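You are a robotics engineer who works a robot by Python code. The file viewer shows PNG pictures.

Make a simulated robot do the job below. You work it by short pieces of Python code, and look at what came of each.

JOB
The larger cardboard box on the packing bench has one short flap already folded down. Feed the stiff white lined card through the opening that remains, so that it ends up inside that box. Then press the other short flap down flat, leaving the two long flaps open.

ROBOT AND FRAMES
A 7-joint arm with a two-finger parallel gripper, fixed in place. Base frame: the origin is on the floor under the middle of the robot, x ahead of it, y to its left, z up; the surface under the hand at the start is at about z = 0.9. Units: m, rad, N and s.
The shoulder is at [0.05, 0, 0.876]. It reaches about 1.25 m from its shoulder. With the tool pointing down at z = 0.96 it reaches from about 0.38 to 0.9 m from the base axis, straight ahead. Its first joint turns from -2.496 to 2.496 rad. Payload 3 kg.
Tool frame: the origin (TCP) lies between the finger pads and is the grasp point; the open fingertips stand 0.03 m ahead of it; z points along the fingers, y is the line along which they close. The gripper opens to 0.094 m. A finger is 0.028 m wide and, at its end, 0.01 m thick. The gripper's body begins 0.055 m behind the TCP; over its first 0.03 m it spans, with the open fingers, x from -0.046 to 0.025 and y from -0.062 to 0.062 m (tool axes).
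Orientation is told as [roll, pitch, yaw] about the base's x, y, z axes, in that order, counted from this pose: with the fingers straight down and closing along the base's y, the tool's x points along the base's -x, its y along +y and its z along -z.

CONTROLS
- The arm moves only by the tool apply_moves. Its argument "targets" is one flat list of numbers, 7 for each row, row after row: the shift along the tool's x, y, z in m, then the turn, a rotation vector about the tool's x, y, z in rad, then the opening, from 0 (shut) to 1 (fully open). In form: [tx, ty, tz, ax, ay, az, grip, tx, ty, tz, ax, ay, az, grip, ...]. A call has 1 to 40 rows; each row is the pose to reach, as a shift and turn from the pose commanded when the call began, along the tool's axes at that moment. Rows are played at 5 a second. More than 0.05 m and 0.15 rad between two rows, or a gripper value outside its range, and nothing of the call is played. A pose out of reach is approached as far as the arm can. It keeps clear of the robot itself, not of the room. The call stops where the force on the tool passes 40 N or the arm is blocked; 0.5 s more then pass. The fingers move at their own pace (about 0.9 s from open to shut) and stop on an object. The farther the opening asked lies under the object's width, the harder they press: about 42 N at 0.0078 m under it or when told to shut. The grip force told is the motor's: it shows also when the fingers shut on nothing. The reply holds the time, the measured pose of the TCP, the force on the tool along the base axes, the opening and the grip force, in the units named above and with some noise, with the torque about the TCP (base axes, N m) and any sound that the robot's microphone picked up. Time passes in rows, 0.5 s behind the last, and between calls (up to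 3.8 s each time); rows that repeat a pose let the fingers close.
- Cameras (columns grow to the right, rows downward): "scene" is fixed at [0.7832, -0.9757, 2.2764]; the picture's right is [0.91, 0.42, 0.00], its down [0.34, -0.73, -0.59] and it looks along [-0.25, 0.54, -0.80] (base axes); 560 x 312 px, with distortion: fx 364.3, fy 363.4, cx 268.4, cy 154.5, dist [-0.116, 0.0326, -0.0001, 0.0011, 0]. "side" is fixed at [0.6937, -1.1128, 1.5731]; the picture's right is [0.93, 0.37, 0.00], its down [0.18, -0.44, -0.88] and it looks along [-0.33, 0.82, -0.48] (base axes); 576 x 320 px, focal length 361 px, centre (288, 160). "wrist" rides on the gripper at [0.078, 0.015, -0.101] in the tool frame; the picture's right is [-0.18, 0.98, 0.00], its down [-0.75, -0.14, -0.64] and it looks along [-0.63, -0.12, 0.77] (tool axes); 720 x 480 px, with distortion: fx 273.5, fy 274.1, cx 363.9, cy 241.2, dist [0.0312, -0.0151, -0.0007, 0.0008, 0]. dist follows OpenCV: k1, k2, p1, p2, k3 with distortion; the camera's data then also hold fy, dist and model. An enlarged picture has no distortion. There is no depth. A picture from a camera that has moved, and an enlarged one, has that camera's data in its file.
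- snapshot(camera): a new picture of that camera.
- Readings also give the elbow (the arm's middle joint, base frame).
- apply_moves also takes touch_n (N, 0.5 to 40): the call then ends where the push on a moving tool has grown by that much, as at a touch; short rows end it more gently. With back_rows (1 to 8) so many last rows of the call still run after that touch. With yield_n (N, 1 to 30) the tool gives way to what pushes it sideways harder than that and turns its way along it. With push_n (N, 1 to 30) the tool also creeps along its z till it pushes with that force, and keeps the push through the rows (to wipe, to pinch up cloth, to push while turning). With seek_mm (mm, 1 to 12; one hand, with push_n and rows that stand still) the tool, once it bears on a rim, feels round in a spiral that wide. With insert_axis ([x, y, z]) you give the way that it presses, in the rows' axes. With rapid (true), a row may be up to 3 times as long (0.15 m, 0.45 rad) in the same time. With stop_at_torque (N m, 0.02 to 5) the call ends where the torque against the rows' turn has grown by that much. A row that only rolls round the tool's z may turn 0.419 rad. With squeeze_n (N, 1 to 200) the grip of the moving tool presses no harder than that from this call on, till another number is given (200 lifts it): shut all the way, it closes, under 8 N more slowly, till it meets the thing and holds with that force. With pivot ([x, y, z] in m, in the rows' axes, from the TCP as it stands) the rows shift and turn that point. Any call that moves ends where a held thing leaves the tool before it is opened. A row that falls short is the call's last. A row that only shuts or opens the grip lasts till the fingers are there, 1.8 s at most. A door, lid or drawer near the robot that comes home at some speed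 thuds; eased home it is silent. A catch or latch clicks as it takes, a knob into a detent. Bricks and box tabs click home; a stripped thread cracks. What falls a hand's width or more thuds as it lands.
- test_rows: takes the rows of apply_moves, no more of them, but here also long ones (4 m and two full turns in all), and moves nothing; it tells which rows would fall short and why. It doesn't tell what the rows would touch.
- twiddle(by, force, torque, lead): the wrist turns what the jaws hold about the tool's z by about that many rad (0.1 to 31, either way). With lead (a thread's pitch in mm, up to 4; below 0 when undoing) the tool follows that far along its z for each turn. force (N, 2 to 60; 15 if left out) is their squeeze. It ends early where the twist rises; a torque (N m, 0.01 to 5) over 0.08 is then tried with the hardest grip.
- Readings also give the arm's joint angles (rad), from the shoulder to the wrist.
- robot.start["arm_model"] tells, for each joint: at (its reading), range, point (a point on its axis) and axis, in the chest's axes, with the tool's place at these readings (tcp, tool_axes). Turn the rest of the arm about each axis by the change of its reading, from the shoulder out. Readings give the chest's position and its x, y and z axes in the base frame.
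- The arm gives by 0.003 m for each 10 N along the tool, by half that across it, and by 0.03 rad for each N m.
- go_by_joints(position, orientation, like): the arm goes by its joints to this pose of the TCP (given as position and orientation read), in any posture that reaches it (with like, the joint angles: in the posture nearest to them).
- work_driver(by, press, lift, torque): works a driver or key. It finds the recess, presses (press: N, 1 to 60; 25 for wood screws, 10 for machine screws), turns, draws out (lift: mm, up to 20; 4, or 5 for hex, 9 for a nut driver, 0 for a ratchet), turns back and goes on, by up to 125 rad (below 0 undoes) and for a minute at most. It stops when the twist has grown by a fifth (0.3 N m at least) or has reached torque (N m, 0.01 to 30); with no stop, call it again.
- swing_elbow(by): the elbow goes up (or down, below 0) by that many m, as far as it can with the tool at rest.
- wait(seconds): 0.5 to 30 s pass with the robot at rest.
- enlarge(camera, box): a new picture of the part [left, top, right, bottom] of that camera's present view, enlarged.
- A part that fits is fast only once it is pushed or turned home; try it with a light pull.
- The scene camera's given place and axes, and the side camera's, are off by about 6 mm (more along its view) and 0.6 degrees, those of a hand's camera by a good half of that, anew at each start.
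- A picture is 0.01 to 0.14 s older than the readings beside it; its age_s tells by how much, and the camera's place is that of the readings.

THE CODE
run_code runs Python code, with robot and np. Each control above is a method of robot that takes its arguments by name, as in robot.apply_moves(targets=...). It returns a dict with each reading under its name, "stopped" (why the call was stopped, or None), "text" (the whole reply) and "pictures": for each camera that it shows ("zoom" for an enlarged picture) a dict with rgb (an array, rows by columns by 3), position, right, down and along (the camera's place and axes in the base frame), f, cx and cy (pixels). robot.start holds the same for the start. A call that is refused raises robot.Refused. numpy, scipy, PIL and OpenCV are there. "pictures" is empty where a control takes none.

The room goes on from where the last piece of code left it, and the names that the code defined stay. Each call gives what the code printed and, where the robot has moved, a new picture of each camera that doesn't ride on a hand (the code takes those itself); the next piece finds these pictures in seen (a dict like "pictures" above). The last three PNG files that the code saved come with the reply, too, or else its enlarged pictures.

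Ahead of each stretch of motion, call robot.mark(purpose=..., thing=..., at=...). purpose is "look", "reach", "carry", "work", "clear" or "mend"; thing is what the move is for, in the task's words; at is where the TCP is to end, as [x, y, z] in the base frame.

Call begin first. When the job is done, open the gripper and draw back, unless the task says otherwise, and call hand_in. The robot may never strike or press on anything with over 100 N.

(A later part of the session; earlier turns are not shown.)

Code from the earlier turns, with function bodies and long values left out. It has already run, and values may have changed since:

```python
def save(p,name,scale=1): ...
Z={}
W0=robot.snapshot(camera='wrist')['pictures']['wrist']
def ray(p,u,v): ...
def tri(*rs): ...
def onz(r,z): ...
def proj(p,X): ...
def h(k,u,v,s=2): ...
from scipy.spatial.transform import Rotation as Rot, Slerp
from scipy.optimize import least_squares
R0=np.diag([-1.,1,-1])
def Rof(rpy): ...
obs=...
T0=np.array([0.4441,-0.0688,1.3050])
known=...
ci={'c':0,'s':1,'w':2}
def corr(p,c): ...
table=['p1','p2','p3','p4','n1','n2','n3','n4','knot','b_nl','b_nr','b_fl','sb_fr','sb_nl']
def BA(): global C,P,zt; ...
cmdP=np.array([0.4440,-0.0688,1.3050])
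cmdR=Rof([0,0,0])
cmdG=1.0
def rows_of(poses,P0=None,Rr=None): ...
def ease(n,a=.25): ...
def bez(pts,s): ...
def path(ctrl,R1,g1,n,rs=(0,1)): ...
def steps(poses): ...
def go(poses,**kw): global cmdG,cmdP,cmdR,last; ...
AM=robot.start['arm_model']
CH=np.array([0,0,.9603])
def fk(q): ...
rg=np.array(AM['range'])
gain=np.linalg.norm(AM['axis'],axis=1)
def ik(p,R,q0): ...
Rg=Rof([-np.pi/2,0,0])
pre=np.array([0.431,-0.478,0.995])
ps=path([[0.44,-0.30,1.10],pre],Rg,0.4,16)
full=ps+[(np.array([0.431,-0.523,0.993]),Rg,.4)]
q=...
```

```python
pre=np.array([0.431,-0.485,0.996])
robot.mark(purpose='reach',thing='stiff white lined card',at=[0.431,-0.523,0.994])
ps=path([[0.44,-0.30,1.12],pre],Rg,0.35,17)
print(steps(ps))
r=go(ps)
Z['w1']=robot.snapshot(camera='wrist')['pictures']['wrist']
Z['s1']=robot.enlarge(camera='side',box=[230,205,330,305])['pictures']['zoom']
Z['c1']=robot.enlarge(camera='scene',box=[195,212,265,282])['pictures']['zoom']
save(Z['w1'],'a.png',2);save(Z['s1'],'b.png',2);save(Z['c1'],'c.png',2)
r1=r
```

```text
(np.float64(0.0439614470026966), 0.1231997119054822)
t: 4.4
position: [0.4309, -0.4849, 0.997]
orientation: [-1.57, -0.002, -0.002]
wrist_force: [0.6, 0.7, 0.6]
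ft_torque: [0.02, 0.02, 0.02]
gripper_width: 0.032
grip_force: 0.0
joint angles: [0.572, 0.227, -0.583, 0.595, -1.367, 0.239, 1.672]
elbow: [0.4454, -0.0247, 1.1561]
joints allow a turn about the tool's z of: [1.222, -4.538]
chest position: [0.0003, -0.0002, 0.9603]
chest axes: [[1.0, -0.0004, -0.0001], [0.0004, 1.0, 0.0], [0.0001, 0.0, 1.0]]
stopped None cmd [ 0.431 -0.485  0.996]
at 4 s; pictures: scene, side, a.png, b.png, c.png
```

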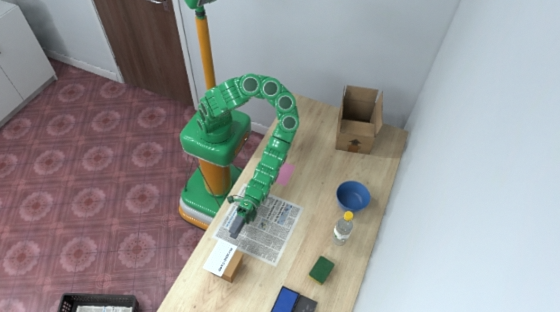

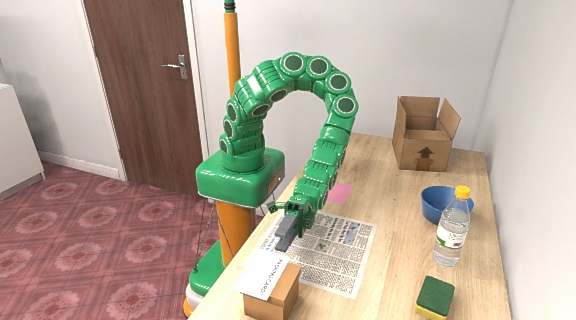

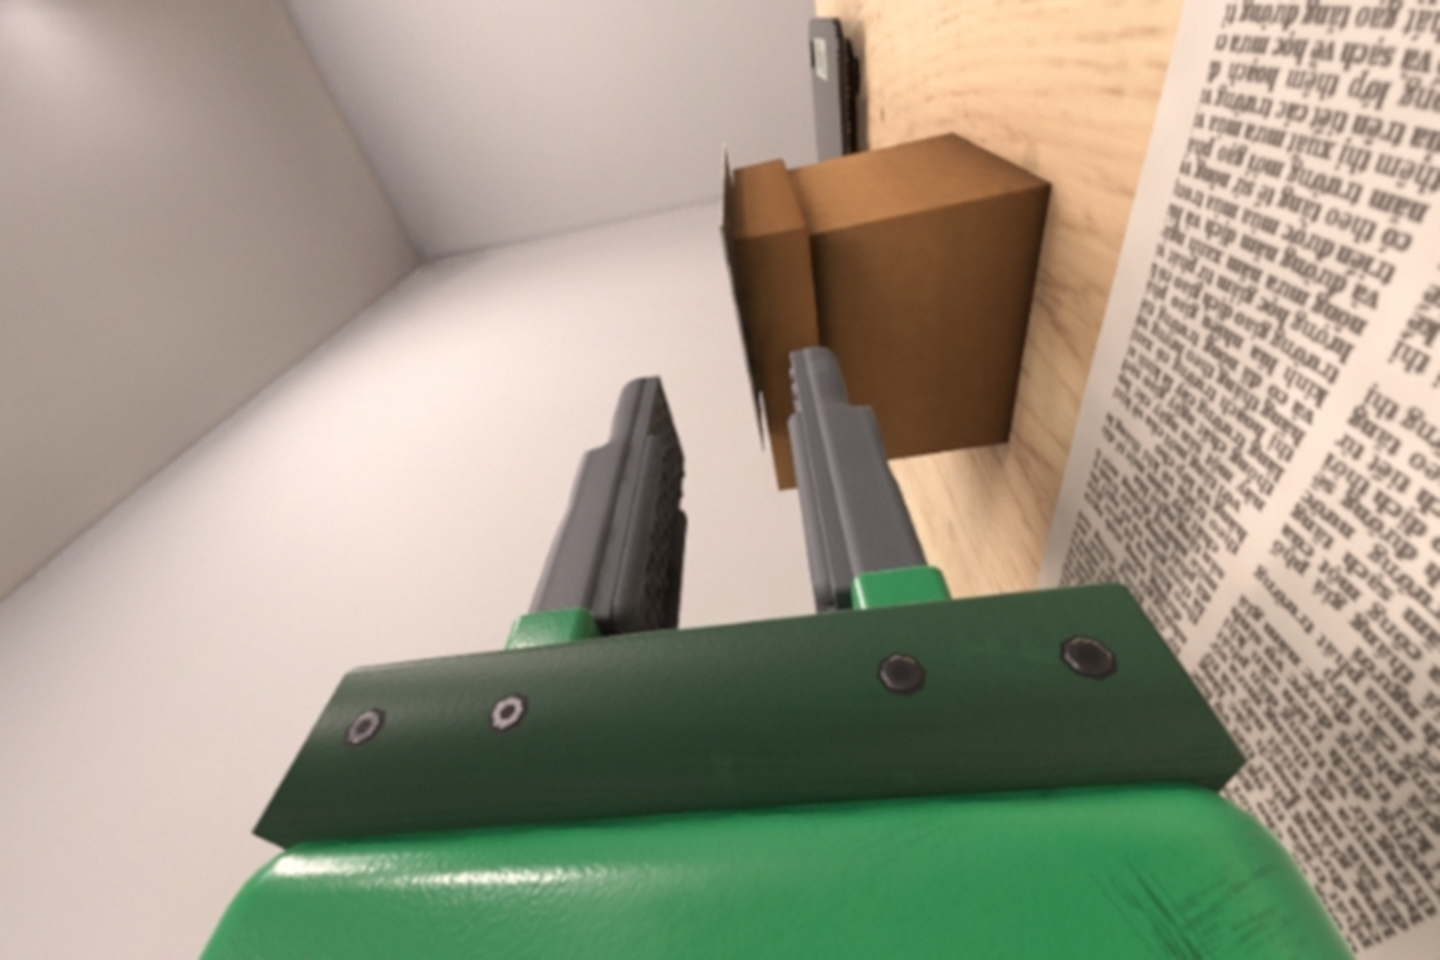

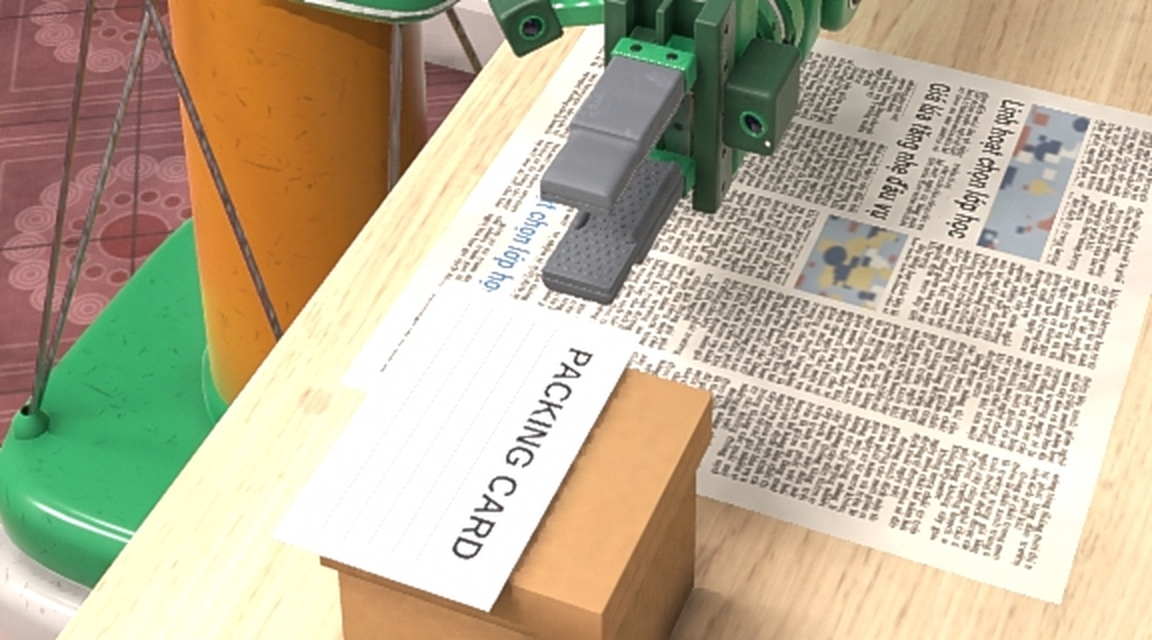

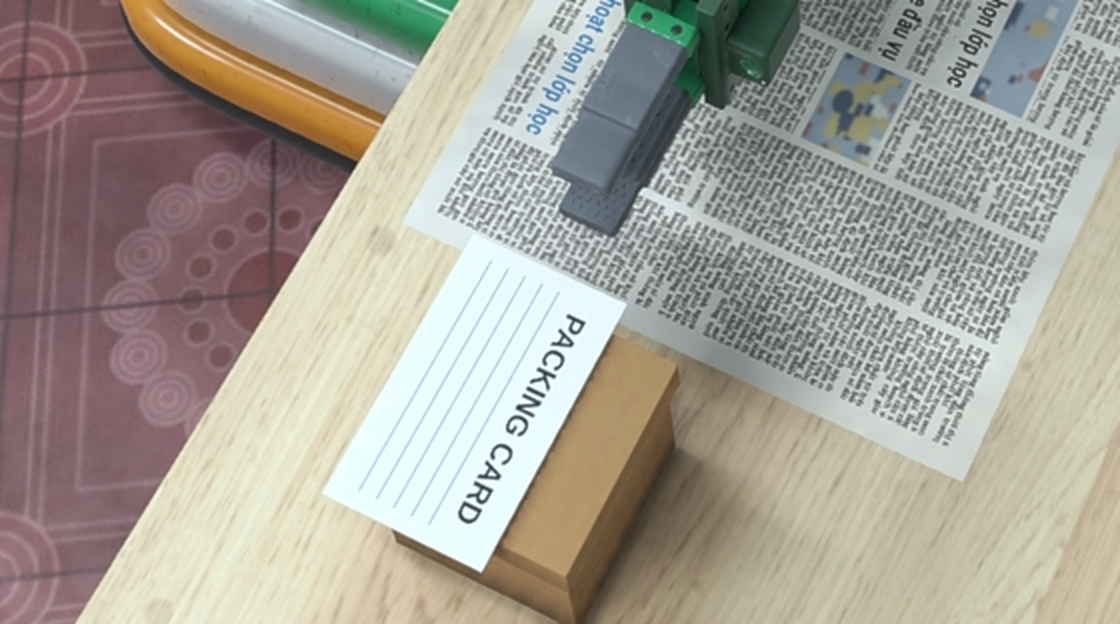

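```python
obs['card_nl'].append(('w1',724,143));obs['card_fl'].append(('w1',722,227));obs['card_fr'].append(('w1',763,450))
obs['lid_fr'].append(('w1',779,490));obs['sb_fr'].append(('w1',1008,442));obs['sb_nl'].append(('w1',952,133))
obs['sb_fl']=[('w1',1050,184),('w0',153,226)];table.append('sb_fl')
obs['lid_fl']=[('w1',737,240),('w0',72,247)]
obs['lid_fl']=[('w1',737,240),('w0',66,248)]
del obs['lid_fl']
T1=np.array([0.431,-0.485,0.9966])
known+=[('s1',573,203,T1+[0,-.03,.016]),('s1',575,286,T1+[0,-.03,-.016]),('c1',580,183,T1+[0,-.03,.016]),('c1',586,220,T1+[0,-.03,-.016]),
('w1',659,377,T1+[-.0135,-.03,.016]),('w1',684,460,T1+[.0135,-.03,.016]),('w1',791,352,T1+[-.0135,-.03,-.016])]
BA()
def cam(k): return corr(Z[k],C[ci[k[0]]])
for k,u,v,X in known: print(k,u,v,(proj(cam(k),X)[0]+.5)*2-.5)
z=robot.enlarge(camera='wrist',box=[290,60,470,260])['pictures']['zoom'];save(z,'a.png',2)
```

```text
[[ 0.0022  0.0038 -0.0112  0.0018  0.0003 -0.0097]
 [ 0.0018 -0.0031 -0.0024 -0.0011  0.0007  0.0031]
 [-0.0012 -0.0078  0.0007 -0.     -0.0046  0.0059]] 0.9006320899546141 3.079687608705576 0.6120922676585427
card_nl [ 0.394  -0.6732  0.9931]
card_nr [ 0.4695 -0.6728  0.993 ]
card_fr [ 0.4687 -0.546   0.9931]
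card_fl [ 0.3938 -0.5463  0.993 ]
lid_nr [ 0.5008 -0.659   0.9903]
lid_fr [ 0.5003 -0.5597  0.9904]
sb_fr [ 0.4969 -0.5646  0.9008]
sb_nl [ 0.4061 -0.6555  0.901 ]
p1 [ 0.3869 -0.0505  0.9005]
p2 [ 0.5056 -0.0502  0.9006]
p3 [ 0.5062 -0.1693  0.9005]
p4 [ 0.3866 -0.1687  0.9005]
n1 [ 0.3315 -0.2351  0.9006]
n2 [ 0.6201 -0.2351  0.9005]
n3 [ 0.6203 -0.5242  0.9009]
n4 [ 0.3325 -0.5242  0.9006]
knot [ 0.6492 -0.0842  0.9005]
b_nl [0.6384 0.1238 0.9006]
b_nr [0.7991 0.1654 0.9007]
b_fl [0.5828 0.3411 0.9006]
t_nl [0.6388 0.1259 1.027 ]
t_nr [0.7971 0.1649 1.0274]
t_fr [0.7426 0.3833 1.0264]
t_fl [0.5835 0.3399 1.0271]
ff_l [0.5875 0.3505 1.1071]
ff_r [0.7343 0.3868 1.1073]
rf_f [0.7532 0.3815 1.1109]
rf_n [0.806  0.1691 1.1117]
lf_f [0.5785 0.3385 1.111 ]
lf_n [0.6316 0.1279 1.1115]
fold_r [0.7706 0.2422 1.0284]
sb_fl [ 0.4063 -0.5658  0.9006]
sg 558 588 [556.8893 588.0887]
cg 533 561 [533.6822 557.4711]
sg 655 528 [650.9592 527.0521]
cg 667 399 [666.9738 398.3347]
w0 543 397 [545.851  394.8813]
w0 581 474 [582.9217 473.7831]
w0 921 331 [914.0707 331.0964]
w0 918 425 [911.4312 423.9291]
s1 573 203 [576.4065 210.7787]
s1 575 286 [577.2708 278.0432]
c1 580 183 [580.7517 188.8451]
c1 586 220 [585.9072 219.2529]
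w1 659 377 [662.0288 375.633 ]
w1 684 460 [687.3058 458.5954]
w1 791 352 [787.0652 353.7779]
at 4 s; pictures: a.png
```

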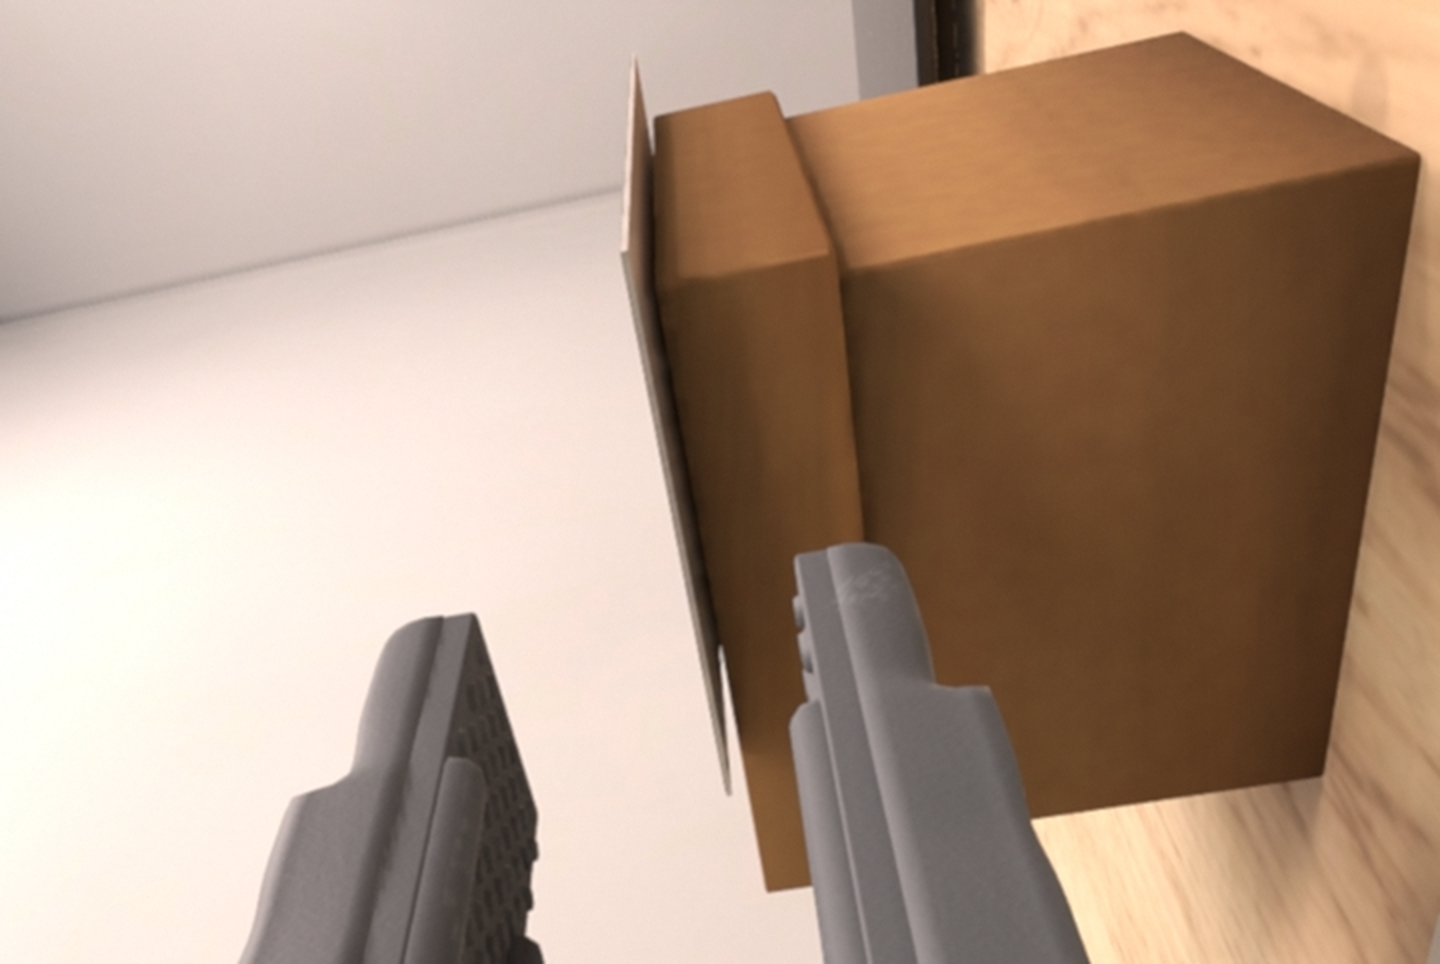

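```python
G=np.array([0.4312,-0.5278,0.9928])
robot.mark(purpose='reach',thing='stiff white lined card',at=list(G))
r=go(path([[0.431,-0.50,0.993],G],Rg,0.2,6))
Z['w2']=robot.snapshot(camera='wrist')['pictures']['wrist']
z=robot.enlarge(camera='wrist',box=[290,90,470,290])['pictures']['zoom'];save(z,'a.png',2)
z2=robot.enlarge(camera='side',box=[245,225,315,285])['pictures']['zoom'];save(z2,'b.png',2)
zc=corr(z,C[2]);print((proj(zc,[P['card_fl'],P['card_fr'],P['lid_fr'],P['sb_fl']])+.5)*2-.5)
```

```text
t: 5.9
position: [0.4295, -0.5284, 0.9942]
orientation: [-1.567, -0.001, -0.002]
wrist_force: [0.5, 0.8, 0.2]
ft_torque: [-0.01, -0.01, -0.03]
gripper_width: 0.0202
grip_force: 0.1
joint angles: [0.688, 0.23, -0.525, 0.572, -1.534, 0.274, 1.682]
elbow: [0.4483, -0.0831, 1.1702]
joints allow a turn about the tool's z of: [1.222, -4.538]
chest position: [0.0003, -0.0002, 0.9603]
chest axes: [[1.0, -0.0004, -0.0001], [0.0004, 1.0, 0.0], [0.0001, 0.0, 1.0]]
stopped None cmd [ 0.4312 -0.5278  0.9928]
[[ 585.6394  244.8241]
 [ 720.8933  856.1376]
 [ 769.6668  937.2944]
 [1586.4981  111.3118]]
at 6 s; pictures: scene, side, a.png, b.png
```

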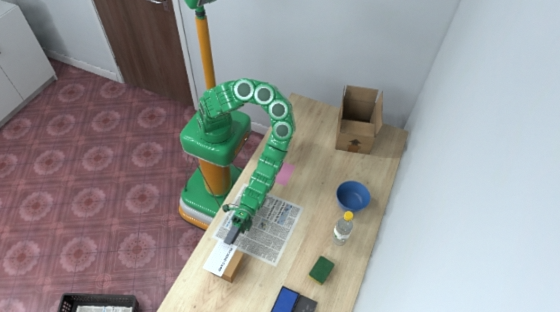

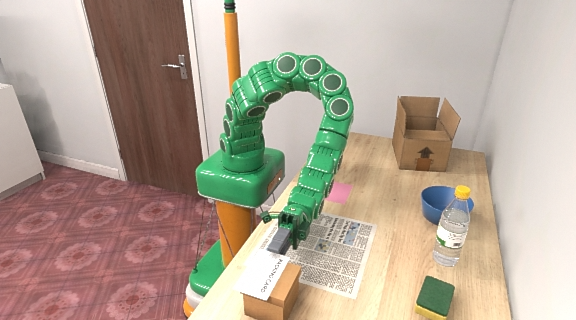

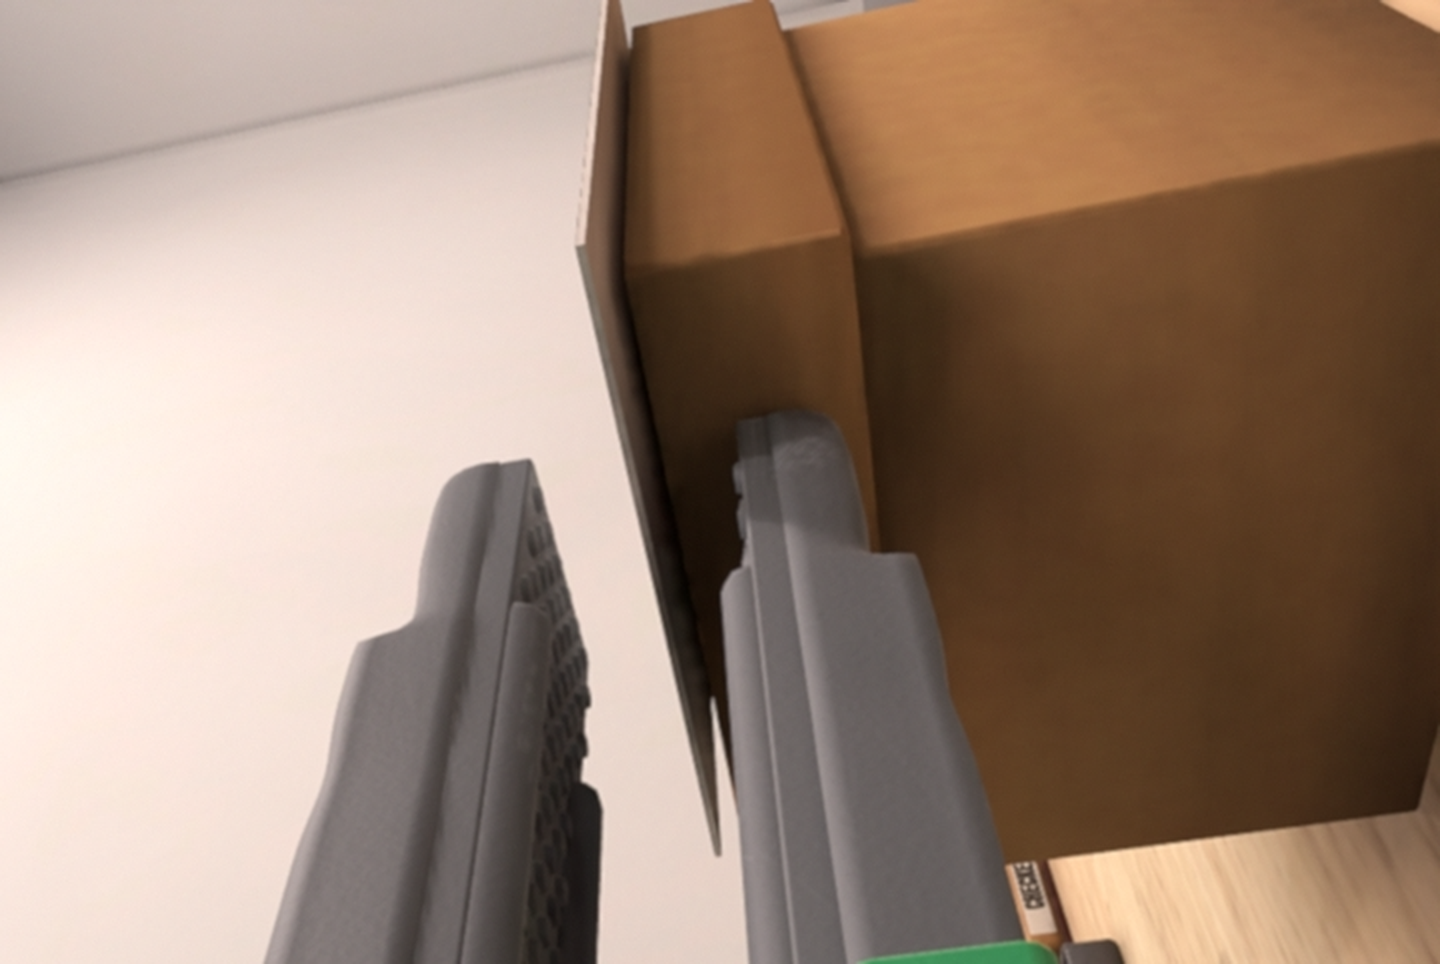

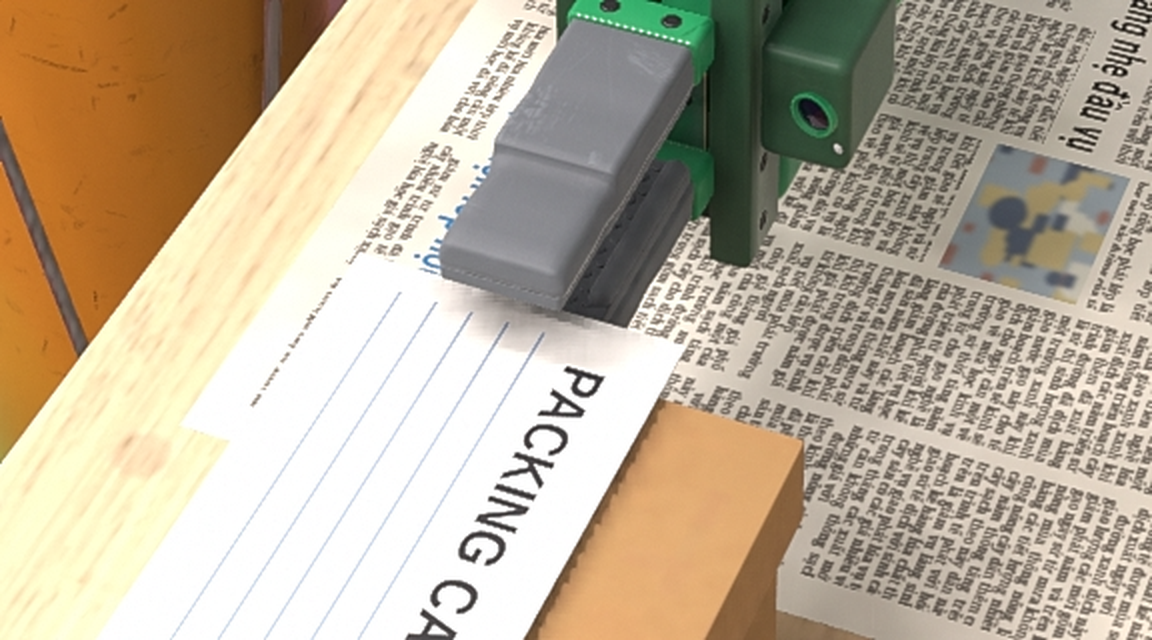

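```python
r=go([(cmdP,cmdR,0.0)])
z=robot.enlarge(camera='wrist',box=[290,70,470,290])['pictures']['zoom'];save(z,'a.png',1.5)
z2=robot.enlarge(camera='side',box=[230,225,320,305])['pictures']['zoom'];save(z2,'b.png',2)
```

```text
t: 6.5
position: [0.4296, -0.5283, 0.9939]
orientation: [-1.567, -0.001, -0.001]
wrist_force: [-0.2, 0.7, -0.7]
mean force: [-0.05, -0.26, -0.15]
ft_torque: [0.01, -0.01, 0.02]
gripper_width: 0.0005
grip_force: 41.9
joint angles: [0.688, 0.23, -0.525, 0.572, -1.534, 0.274, 1.682]
elbow: [0.4483, -0.0831, 1.1702]
joints allow a turn about the tool's z of: [1.222, -4.538]
chest position: [0.0003, -0.0002, 0.9603]
chest axes: [[1.0, -0.0004, -0.0001], [0.0004, 1.0, 0.0], [0.0001, 0.0, 1.0]]
stopped None cmd [ 0.4312 -0.5278  0.9928]
at 7 s; pictures: scene, side, a.png, b.png
```

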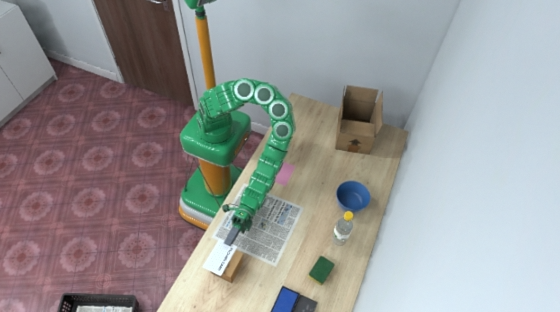

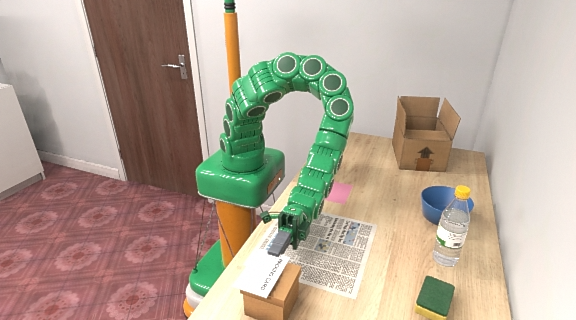

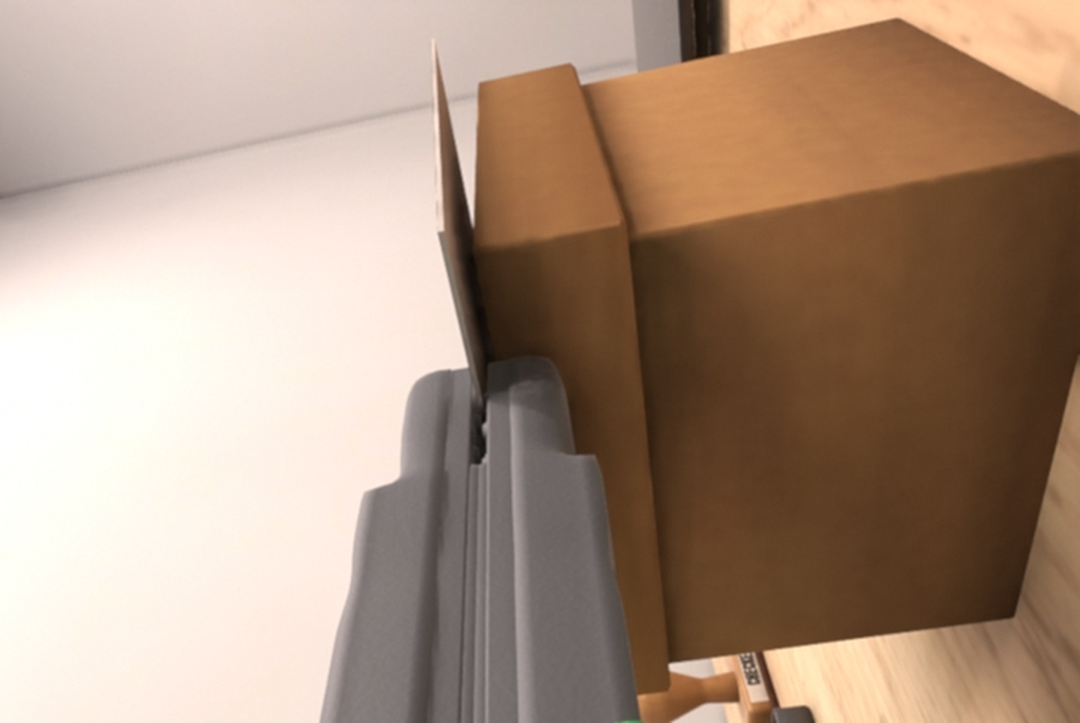

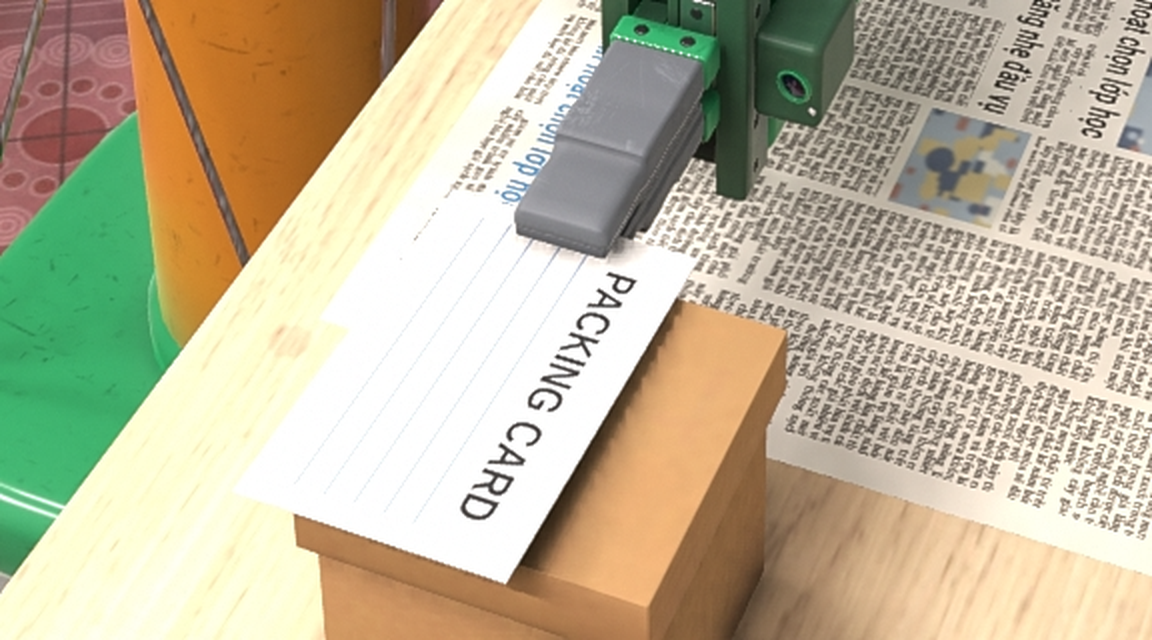

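```python
for uv in [(347,672),(1125,585),(253,831),(1247,760),(260,875),(1240,805)]:
    o,d=ray(cam('w0'),(uv[0]+.5)/2-.5,(uv[1]+.5)/2-.5)
    o=R0.T@(o-T0);d=R0.T@d
    print(uv,o+d*(0.025-o[0])/d[0])
BC=np.mean([P[k] for k in ['t_nl','t_nr','t_fr','t_fl']],0)
vv=(P['t_fl']+P['t_fr']-P['t_nl']-P['t_nr']);uu=(P['t_nr']+P['t_fr']-P['t_nl']-P['t_fl'])
yaw=(np.arctan2(-vv[0],vv[1])+np.arctan2(uu[1],uu[0]))/2;print(BC,np.degrees(yaw))
U=np.array([np.cos(yaw),np.sin(yaw),0]);V=np.array([-np.sin(yaw),np.cos(yaw),0])
def B(u,v,z): return np.array([BC[0],BC[1],z])+u*U+v*V
def toB(X): return np.array([(X-BC)@U,(X-BC)@V,X[2]])
for k in ['t_nl','t_nr','t_fr','t_fl','ff_l','ff_r','lf_f','lf_n','rf_f','rf_n','fold_r']: print(k,toB(P[k]))
th=np.radians(25);Ri=Rof([-th,0,yaw])
A=B(0.021,0.07,1.262);E=B(0.021,0.014,1.046)
ps=path([[0.431,-0.52,1.16],[0.50,-0.20,1.33],B(0,0.0,1.35),A],Ri,0,32,rs=(0.06,0.9))
print(steps(ps))
print(robot.test_rows(targets=rows_of(ps+[(E,Ri,0)]))['text'])
q=np.array(last['joint angles'])
for p,R,g in ps+[(E,Ri,0)]:
    q,e=ik(p,R,q);tip=p+R[:,2]*.145;print(p,tip,toB(tip),round(e,4),fk(q)[2][3])
print(q)
```

```text
(347, 672) [ 0.025  -0.0444 -0.0568]
(1125, 585) [ 0.025   0.047  -0.0566]
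(253, 831) [ 0.025  -0.0444 -0.0746]
(1247, 760) [ 0.025   0.047  -0.0744]
(260, 875) [ 0.025  -0.0406 -0.0785]
(1240, 805) [ 0.025   0.0445 -0.0776]
[0.6905 0.2535 1.027 ] 14.403853023896312
t_nl [-0.0818 -0.1108  1.027 ]
t_nr [ 0.0812 -0.1123  1.0274]
t_fr [0.0828 0.1128 1.0264]
t_fl [-0.0822  0.1103  1.0271]
ff_l [-0.0756  0.1195  1.1071]
ff_r [0.0756 0.1182 1.1073]
lf_f [-0.0873  0.1101  1.111 ]
lf_n [-0.0883 -0.107   1.1115]
rf_f [0.0925 0.1084 1.1109]
rf_n [ 0.0908 -0.1104  1.1117]
fold_r [ 0.0747 -0.0308  1.0284]
(np.float64(0.05459266311436074), 0.057489909008359964)
would fall short: row 22, 23, 24, 25, 26, 27, 28, 29, 30, 31, 32, 33 (row 22: joint 6 at its end (1 is at the shoulder); short by 0.012 m and 0.017 rad; another posture of the arm reaches the last pose)
[ 0.4312 -0.5277  0.9945] [ 0.4312 -0.6727  0.9945] [-0.4816 -0.8326  0.9945] 0.0002 [ 0.4388 -0.1145  1.163 ]
[ 0.4312 -0.5273  0.9998] [ 0.4312 -0.6723  0.9998] [-0.4814 -0.8322  0.9998] 0.0 [ 0.4389 -0.1127  1.1664]
[ 0.4314 -0.526   1.0085] [ 0.4314 -0.671   1.0085] [-0.4809 -0.831   1.0085] 0.0 [ 0.4391 -0.1092  1.172 ]
[ 0.4319 -0.5233  1.0207] [ 0.4319 -0.6683  1.0207] [-0.4798 -0.8285  1.0207] 0.0 [ 0.4395 -0.1034  1.1799]
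[ 0.433  -0.518   1.0362] [ 0.4332 -0.663   1.0353] [-0.4773 -0.8237  1.0353] 0.0 [ 0.44   -0.094   1.1909]
[ 0.4349 -0.509   1.0552] [ 0.4362 -0.6539  1.0486] [-0.472  -0.8156  1.0486] 0.0001 [ 0.4399 -0.0792  1.208 ]
[ 0.4382 -0.4949  1.0772] [ 0.4407 -0.6393  1.064 ] [-0.464  -0.8026  1.064 ] 0.0001 [ 0.4389 -0.0597  1.2287]
[ 0.4433 -0.4741  1.1021] [ 0.4472 -0.6176  1.0813] [-0.4524 -0.7832  1.0813] 0.0 [ 0.436  -0.0354  1.2549]
[ 0.4503 -0.4471  1.1277] [ 0.4556 -0.5891  1.0989] [-0.4371 -0.7577  1.0989] 0.0003 [ 0.4303 -0.01    1.2901]
[ 0.4588 -0.4154  1.1523] [ 0.4655 -0.5555  1.1156] [-0.4192 -0.7276  1.1156] 0.0006 [0.4179 0.0094 1.3399]
[ 0.4689 -0.3795  1.1755] [ 0.4768 -0.5173  1.131 ] [-0.3988 -0.6934  1.131 ] 0.0005 [0.3939 0.0217 1.3944]
[ 0.4804 -0.3399  1.1974] [ 0.4894 -0.4748  1.1451] [-0.3759 -0.6554  1.1451] 0.0003 [0.3633 0.0309 1.4386]
[ 0.4932 -0.297   1.2176] [ 0.5034 -0.4287  1.1578] [-0.351  -0.6142  1.1578] 0.0002 [0.3339 0.0398 1.4693]
[ 0.5072 -0.2514  1.236 ] [ 0.5184 -0.3795  1.1689] [-0.3242 -0.5702  1.1689] 0.0001 [0.3101 0.0494 1.4886]
[ 0.5223 -0.2036  1.2526] [ 0.5343 -0.3276  1.1784] [-0.2958 -0.524   1.1784] 0.0001 [0.2937 0.0601 1.4993]
[ 0.5382 -0.1542  1.2672] [ 0.551  -0.2737  1.186 ] [-0.2662 -0.4759  1.186 ] 0.0001 [0.285  0.0721 1.5033]
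[ 0.5547 -0.1038  1.2796] [ 0.5683 -0.2184  1.1918] [-0.2358 -0.4266  1.1918] 0.0001 [0.2835 0.0856 1.5016]
[ 0.5717 -0.0529  1.2899] [ 0.5859 -0.1623  1.1957] [-0.2048 -0.3767  1.1957] 0.0001 [0.2883 0.1011 1.4949]
[ 0.5888 -0.0023  1.2979] [ 0.6035 -0.106   1.1977] [-0.1737 -0.3266  1.1977] 0.0001 [0.2985 0.1187 1.4827]
[0.6058 0.0475 1.3035] [ 0.6209 -0.0503  1.1976] [-0.143  -0.2769  1.1976] 0.0001 [0.3134 0.1387 1.4644]
[0.6223 0.0957 1.3068] [0.6377 0.0041 1.1954] [-0.1132 -0.2284  1.1954] 0.0863 [0.323  0.1567 1.449 ]
[0.6381 0.1416 1.3076] [0.6536 0.0566 1.1912] [-0.0847 -0.1815  1.1912] 0.2321 [0.3263 0.1722 1.4382]
[0.6527 0.1845 1.3061] [0.6682 0.1063 1.185 ] [-0.0582 -0.137   1.185 ] 0.355 [0.33   0.1875 1.4257]
[0.6657 0.2237 1.302 ] [0.6812 0.1525 1.1766] [-0.0341 -0.0955  1.1766] 0.4521 [0.3342 0.2004 1.4131]
[0.6761 0.2563 1.2961] [0.6915 0.192  1.167 ] [-0.0144 -0.0598  1.167 ] 0.5179 [0.3389 0.2093 1.4019]
[0.6834 0.2807 1.2892] [0.6987 0.2214 1.1578] [-0.0001 -0.0331  1.1578] 0.5577 [0.3431 0.2159 1.3923]
[0.6882 0.2984 1.2821] [0.7035 0.239  1.1507] [ 0.009  -0.0172  1.1507] 0.5905 [0.345  0.2246 1.3828]
[0.6911 0.3105 1.2755] [0.7063 0.2512 1.1441] [ 0.0147 -0.0062  1.1441] 0.6074 [0.3464 0.2306 1.3757]
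[0.6926 0.3184 1.2699] [0.7078 0.2591 1.1385] [0.0181 0.0011 1.1385] 0.614 [0.3475 0.2347 1.3706]
[0.6932 0.3232 1.2656] [0.7084 0.2639 1.1342] [0.0199 0.0056 1.1342] 0.615 [0.3483 0.2372 1.3672]
[0.6934 0.3257 1.2629] [0.7087 0.2664 1.1315] [0.0208 0.008  1.1315] 0.6141 [0.3487 0.2386 1.3652]
[0.6934 0.3265 1.262 ] [0.7087 0.2672 1.1306] [0.021  0.0087 1.1306] 0.6135 [0.3489 0.2391 1.3646]
[0.7074 0.2723 1.046 ] [0.7226 0.2129 0.9146] [ 0.021  -0.0473  0.9146] 0.0859 [0.4188 0.2391 1.2279]
[-0.5573  0.3363 -0.0186  0.042  -0.4475  0.6807  0.1395]
at 7 s; pictures: scene, side
```

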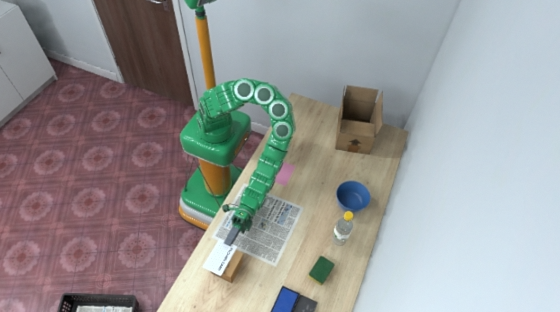

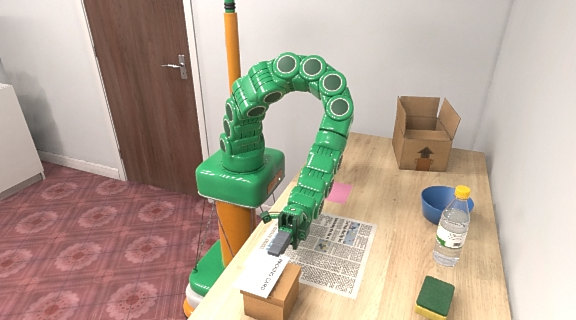

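```python
def minj6(p,R,q0=None):
    best=None
    lo=rg[:,0].copy();hi=rg[:,1].copy();hi[5]=1.0
    out=[]
    for j3 in [-0.4,-0.2,0,0.2]:
        def f(x):
            q=np.r_[x[:2],j3,x[2:]];a,Bm,_=fk(q);return np.r_[(a-p)*10,Rot.from_matrix(Bm.T@R).as_rotvec()*3]
        s=least_squares(f,[-.5,.2,.2,0,.6,0.3],bounds=(np.delete(lo,2),np.delete(hi,2)))
        out.append(round(s.x[4],3) if s.cost<1e-6 else None)
    return out
for tv,tz in [(0.02,1.13),(0.01,1.05),(-0.02,0.98),(-0.045,0.914)]:
  for thd in [0,15,25,35]:
    for ph in [0,10,20]:
        R=Rof([-np.radians(thd),-np.radians(ph),yaw]);p=B(0.02,tv,tz)-R[:,2]*.145
        print(tv,tz,thd,ph,p,[None if x is None else float(x) for x in minj6(p,R)])
```

```text
0.02 1.13 0 0 [0.7049 0.2778 1.275 ] [None, None, None, None]
0.02 1.13 0 10 [0.6805 0.2716 1.2728] [None, None, None, None]
0.02 1.13 0 20 [0.6569 0.2655 1.2663] [None, 0.587, 0.572, 0.584]
0.02 1.13 15 0 [0.6956 0.3142 1.2701] [None, None, None, None]
0.02 1.13 15 10 [0.672  0.3081 1.2679] [None, None, None, None]
0.02 1.13 15 20 [0.6492 0.3023 1.2616] [None, 0.643, 0.621, 0.641]
0.02 1.13 25 0 [0.6897 0.3372 1.2614] [None, None, None, None]
0.02 1.13 25 10 [0.6676 0.3315 1.2594] [None, None, None, None]
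0.02 1.13 25 20 [0.6461 0.326  1.2535] [None, 0.702, 0.671, None]
0.02 1.13 35 0 [0.6842 0.3584 1.2488] [None, None, None, None]
0.02 1.13 35 10 [0.6643 0.3533 1.247 ] [None, None, None, None]
0.02 1.13 35 20 [0.6449 0.3483 1.2416] [None, None, None, None]
0.01 1.05 0 0 [0.7074 0.2682 1.195 ] [None, None, None, None]
0.01 1.05 0 10 [0.683  0.2619 1.1928] [None, 0.659, 0.632, 0.656]
0.01 1.05 0 20 [0.6594 0.2558 1.1863] [0.53, 0.493, 0.482, 0.493]
0.01 1.05 15 0 [0.6981 0.3045 1.1901] [None, None, None, None]
0.01 1.05 15 10 [0.6745 0.2985 1.1879] [None, 0.738, 0.688, None]
0.01 1.05 15 20 [0.6517 0.2926 1.1816] [0.589, 0.541, 0.529, 0.539]
0.01 1.05 25 0 [0.6922 0.3275 1.1814] [None, None, None, None]
0.01 1.05 25 10 [0.6701 0.3218 1.1794] [None, None, None, None]
0.01 1.05 25 20 [0.6486 0.3163 1.1735] [0.657, 0.59, 0.574, 0.583]
0.01 1.05 35 0 [0.6867 0.3487 1.1688] [None, None, None, None]
0.01 1.05 35 10 [0.6667 0.3436 1.167 ] [None, None, None, None]
0.01 1.05 35 20 [0.6474 0.3386 1.1616] [None, 0.652, 0.629, None]
-0.02 0.98 0 0 [0.7149 0.2391 1.125 ] [None, None, None, None]
-0.02 0.98 0 10 [0.6905 0.2328 1.1228] [None, 0.566, 0.551, 0.564]
-0.02 0.98 0 20 [0.6668 0.2268 1.1163] [0.455, 0.423, 0.413, 0.423]
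-0.02 0.98 15 0 [0.7055 0.2754 1.1201] [None, None, None, None]
-0.02 0.98 15 10 [0.682  0.2694 1.1179] [None, 0.606, 0.586, 0.6]
-0.02 0.98 15 20 [0.6591 0.2635 1.1116] [0.497, 0.463, 0.454, 0.466]
-0.02 0.98 25 0 [0.6996 0.2985 1.1114] [None, None, None, None]
-0.02 0.98 25 10 [0.6775 0.2928 1.1094] [None, 0.649, 0.625, 0.658]
-0.02 0.98 25 20 [0.6561 0.2873 1.1035] [0.549, 0.509, 0.499, 0.509]
-0.02 0.98 35 0 [0.6942 0.3197 1.0988] [None, None, None, None]
-0.02 0.98 35 10 [0.6742 0.3145 1.097 ] [None, 0.72, 0.686, None]
-0.02 0.98 35 20 [0.6548 0.3095 1.0916] [0.62, 0.568, 0.553, 0.559]
-0.045 0.914 0 0 [0.7211 0.2149 1.059 ] [None, None, 0.665, None]
-0.045 0.914 0 10 [0.6967 0.2086 1.0568] [0.55, 0.505, 0.492, 0.503]
-0.045 0.914 0 20 [0.6731 0.2025 1.0503] [0.398, 0.367, 0.357, 0.367]
-0.045 0.914 15 0 [0.7118 0.2512 1.0541] [None, None, 0.717, None]
-0.045 0.914 15 10 [0.6882 0.2452 1.0519] [0.592, 0.536, 0.521, 0.532]
-0.045 0.914 15 20 [0.6654 0.2393 1.0456] [0.432, 0.402, 0.395, 0.408]
-0.045 0.914 25 0 [0.7058 0.2742 1.0454] [None, None, None, None]
-0.045 0.914 25 10 [0.6837 0.2686 1.0434] [0.646, 0.575, 0.557, 0.567]
-0.045 0.914 25 20 [0.6623 0.2631 1.0375] [0.482, 0.449, 0.441, 0.453]
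-0.045 0.914 35 0 [0.7004 0.2954 1.0328] [None, None, None, None]
-0.045 0.914 35 10 [0.6804 0.2903 1.031 ] [None, 0.628, 0.605, 0.635]
-0.045 0.914 35 20 [0.6611 0.2853 1.0256] [0.55, 0.51, 0.499, 0.506]
at 7 s; pictures: none, as the robot has not moved
```

```python
def Rb(deg): return Rof([-np.radians(deg),0,yaw+np.pi/2])
# hand as boxes in the tool frame
HB={'fing':([-.014,-.017,-.055],[.014,.017,.03]),'rail':([-.025,-.048,-.115],[.025,.048,-.055]),'lamp':([-.046,-.025,-.105],[-.02,.025,-.058]),'cam':([.065,-.003,-.135],[.105,.033,-.09]),'wr':([-.045,-.045,-.25],[.045,.045,-.115])}
edges={'left':[B(-.0875,v,1.111) for v in np.linspace(-.11,.11,45)],'right':[B(.091,v,1.111) for v in np.linspace(-.11,.11,45)],'far':[B(u,.119,1.107) for u in np.linspace(-.076,.076,31)],'fold':[B(u,-.031,1.028) for u in np.linspace(-.076,.076,31)]}
def clear(p,R,card=True,skip=()):
    hb=dict(HB)
    if card: hb['card']=([-.04,-.008,.018],[.038,.002,.146])
    best=(9,)
    for en,pts in edges.items():
        if en in skip: continue
        L=(np.array(pts)-p)@R
        for bn,(lo,hi) in hb.items():
            d=np.linalg.norm(np.maximum(0,np.maximum(lo-L,L-np.array(hi))),axis=1).min()
            if d<best[0]: best=(round(float(d),3),en,bn)
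    return best
RA=Rb(30);A=B(0.025,0.038,1.115)-RA[:,2]*.145
RE=Rb(20);E=B(0.055,0.038,0.916)-RE[:,2]*.145
ps=path([[0.431,-0.52,1.15],[0.52,-0.25,1.28],B(-0.10,-0.02,1.32),A],RA,0,33,rs=(0.05,0.97))
print(A,E,steps(ps))
ins=[(A+(E-A)*s,Rb(30-10*s),0) for s in np.linspace(.15,1,6)]
print(robot.test_rows(targets=rows_of(ps+ins))['text'])
q=np.array(last['joint angles'])
for p,R,g in ps+ins:
    q,e=ik(p,R,q);tip=p+R[:,2]*.145;print(p,tip,round(e,4),clear(p,R),q[4:])
```

```text
[0.6351 0.2785 1.2406] [0.6863 0.2916 1.0523] (np.float64(0.04910918349658427), 0.08882629775814092)
would fall short: row 15 (row 15: the arm would meet the robot's body; short by 0.016 m and 0.035 rad; another posture of the arm reaches the last pose)
[ 0.4312 -0.5277  0.9943] [ 0.4312 -0.6727  0.9943] 0.0002 (0.438, 'left', 'wr') [-1.5535  0.3739  1.6156]
[ 0.4312 -0.5273  0.9989] [ 0.4312 -0.6723  0.9989] 0.0 (0.437, 'left', 'wr') [-1.5532  0.3716  1.6161]
[ 0.4314 -0.5264  1.0066] [ 0.4314 -0.6714  1.0066] 0.0 (0.435, 'left', 'wr') [-1.5523  0.3675  1.6168]
[ 0.432  -0.5242  1.0172] [ 0.432  -0.6692  1.0172] 0.0 (0.432, 'left', 'wr') [-1.5496  0.3621  1.6168]
[ 0.4331 -0.5201  1.0306] [ 0.4359 -0.665   1.0293] 0.0001 (0.427, 'left', 'wr') [-1.5718  0.3477  1.6504]
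[ 0.435  -0.5131  1.0468] [ 0.4447 -0.6577  1.0422] 0.0002 (0.422, 'left', 'wr') [-1.6491  0.3224  1.7519]
[ 0.4381 -0.502   1.0655] [ 0.4558 -0.6457  1.0568] 0.0004 (0.416, 'left', 'wr') [-1.7952  0.3018  1.9132]
[ 0.4427 -0.4857  1.0864] [ 0.4693 -0.6276  1.0727] 0.0004 (0.406, 'left', 'wr') [-2.0117  0.3055  2.0783]
[ 0.4489 -0.4636  1.1085] [ 0.4848 -0.6027  1.089 ] 0.0168 (0.394, 'left', 'wr') [-2.2699  0.272   2.3475]
[ 0.4561 -0.4373  1.1296] [ 0.5009 -0.5728  1.1041] 0.1549 (0.38, 'left', 'wr') [-2.431   0.2494  2.374 ]
[ 0.4641 -0.407   1.1497] [ 0.5173 -0.5381  1.1178] 0.2288 (0.368, 'left', 'wr') [-2.8408  0.2287  2.5504]
[ 0.473  -0.3732  1.1686] [ 0.534  -0.499   1.1302] 0.3419 (0.357, 'left', 'wr') [-2.8623  0.2088  2.5161]
[ 0.4825 -0.3362  1.1863] [ 0.5505 -0.456   1.1413] 0.4241 (0.349, 'left', 'wr') [-2.8623  0.1878  2.3086]
[ 0.4925 -0.2963  1.2026] [ 0.5669 -0.4095  1.1509] 0.4516 (0.342, 'left', 'wr') [-2.8623  0.1622  2.1425]
[ 0.5029 -0.254   1.2175] [ 0.5829 -0.3599  1.1591] 0.4374 (0.329, 'left', 'wr') [-2.8623  0.1354  2.0264]
[ 0.5136 -0.2097  1.231 ] [ 0.5984 -0.3077  1.1659] 0.3923 (0.308, 'left', 'wr') [-2.8623  0.1099  1.9509]
[ 0.5245 -0.164   1.2428] [ 0.6132 -0.2536  1.1711] 0.3229 (0.282, 'left', 'lamp') [-2.8623  0.0877  1.9042]
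[ 0.5355 -0.1173  1.2531] [ 0.6271 -0.198   1.1749] 0.2348 (0.254, 'left', 'lamp') [-2.8623  0.0698  1.8766]
[ 0.5464 -0.0702  1.2616] [ 0.6402 -0.1416  1.1771] 0.0015 (0.219, 'left', 'card') [-2.155   0.0835  1.3085]
[ 0.5572 -0.0233  1.2683] [ 0.6522 -0.0851  1.1778] 0.0001 (0.176, 'left', 'card') [-2.1952  0.0344  1.3525]
[0.5679 0.0229 1.2733] [ 0.663  -0.0291  1.177 ] 0.0001 (0.132, 'left', 'card') [-2.243  -0.0081  1.3956]
[0.5782 0.0676 1.2763] [0.6726 0.0256 1.1745] 0.0001 (0.094, 'left', 'card') [-2.2902 -0.044   1.4326]
[0.5881 0.1103 1.2773] [0.6809 0.0783 1.1705] 0.0001 (0.073, 'left', 'card') [-2.3331 -0.0743  1.4613]
[0.5976 0.1501 1.2763] [0.6878 0.1282 1.1649] 0.0001 (0.075, 'left', 'card') [-2.3702 -0.0998  1.4803]
[0.6065 0.1862 1.2732] [0.6932 0.1743 1.1576] 0.0001 (0.078, 'left', 'card') [-2.4008 -0.121   1.4879]
[0.6142 0.2155 1.2686] [0.6969 0.2125 1.1496] 0.0 (0.086, 'left', 'card') [-2.4224 -0.1371  1.4833]
[0.6203 0.2374 1.2631] [0.6991 0.2421 1.1414] 0.0 (0.081, 'right', 'card') [-2.4357 -0.1489  1.4689]
[0.6252 0.2533 1.2574] [0.7002 0.2642 1.1338] 0.0 (0.074, 'right', 'card') [-2.4427 -0.1573  1.4482]
[0.629  0.2642 1.2519] [0.7006 0.2801 1.1269] 0.0 (0.058, 'far', 'card') [-2.4452 -0.1632  1.4248]
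[0.6317 0.2713 1.2472] [0.702  0.2893 1.1217] 0.0 (0.049, 'far', 'card') [-2.4474 -0.1653  1.4207]
[0.6336 0.2755 1.2436] [0.7038 0.2936 1.118 ] 0.0 (0.044, 'far', 'card') [-2.4498 -0.1647  1.4303]
[0.6347 0.2778 1.2413] [0.7049 0.2958 1.1158] 0.0 (0.042, 'far', 'card') [-2.4506 -0.1642  1.435 ]
[0.6351 0.2785 1.2406] [0.7053 0.2965 1.115 ] 0.0 (0.041, 'far', 'card') [-2.4508 -0.1639  1.4364]
[0.6427 0.2805 1.2123] [0.7098 0.2977 1.0849] 0.0 (0.041, 'far', 'card') [-2.4426 -0.1571  1.4303]
[0.6515 0.2827 1.1803] [0.7148 0.299  1.0509] 0.0 (0.038, 'fold', 'card') [-2.4385 -0.151   1.4276]
[0.6602 0.2849 1.1483] [0.7197 0.3002 1.017 ] 0.0 (0.031, 'fold', 'card') [-2.4408 -0.1466  1.4304]
[0.6689 0.2872 1.1163] [0.7247 0.3015 0.9832] 0.0 (0.031, 'fold', 'card') [-2.4507 -0.1441  1.4397]
[0.6776 0.2894 1.0843] [0.7295 0.3027 0.9495] 0.0 (0.02, 'left', 'rail') [-2.4697 -0.1435  1.4567]
[0.6863 0.2916 1.0523] [0.7343 0.304  0.916 ] 0.0001 (0.019, 'left', 'rail') [-2.5    -0.145   1.4827]
at 7 s; pictures: scene, side
```

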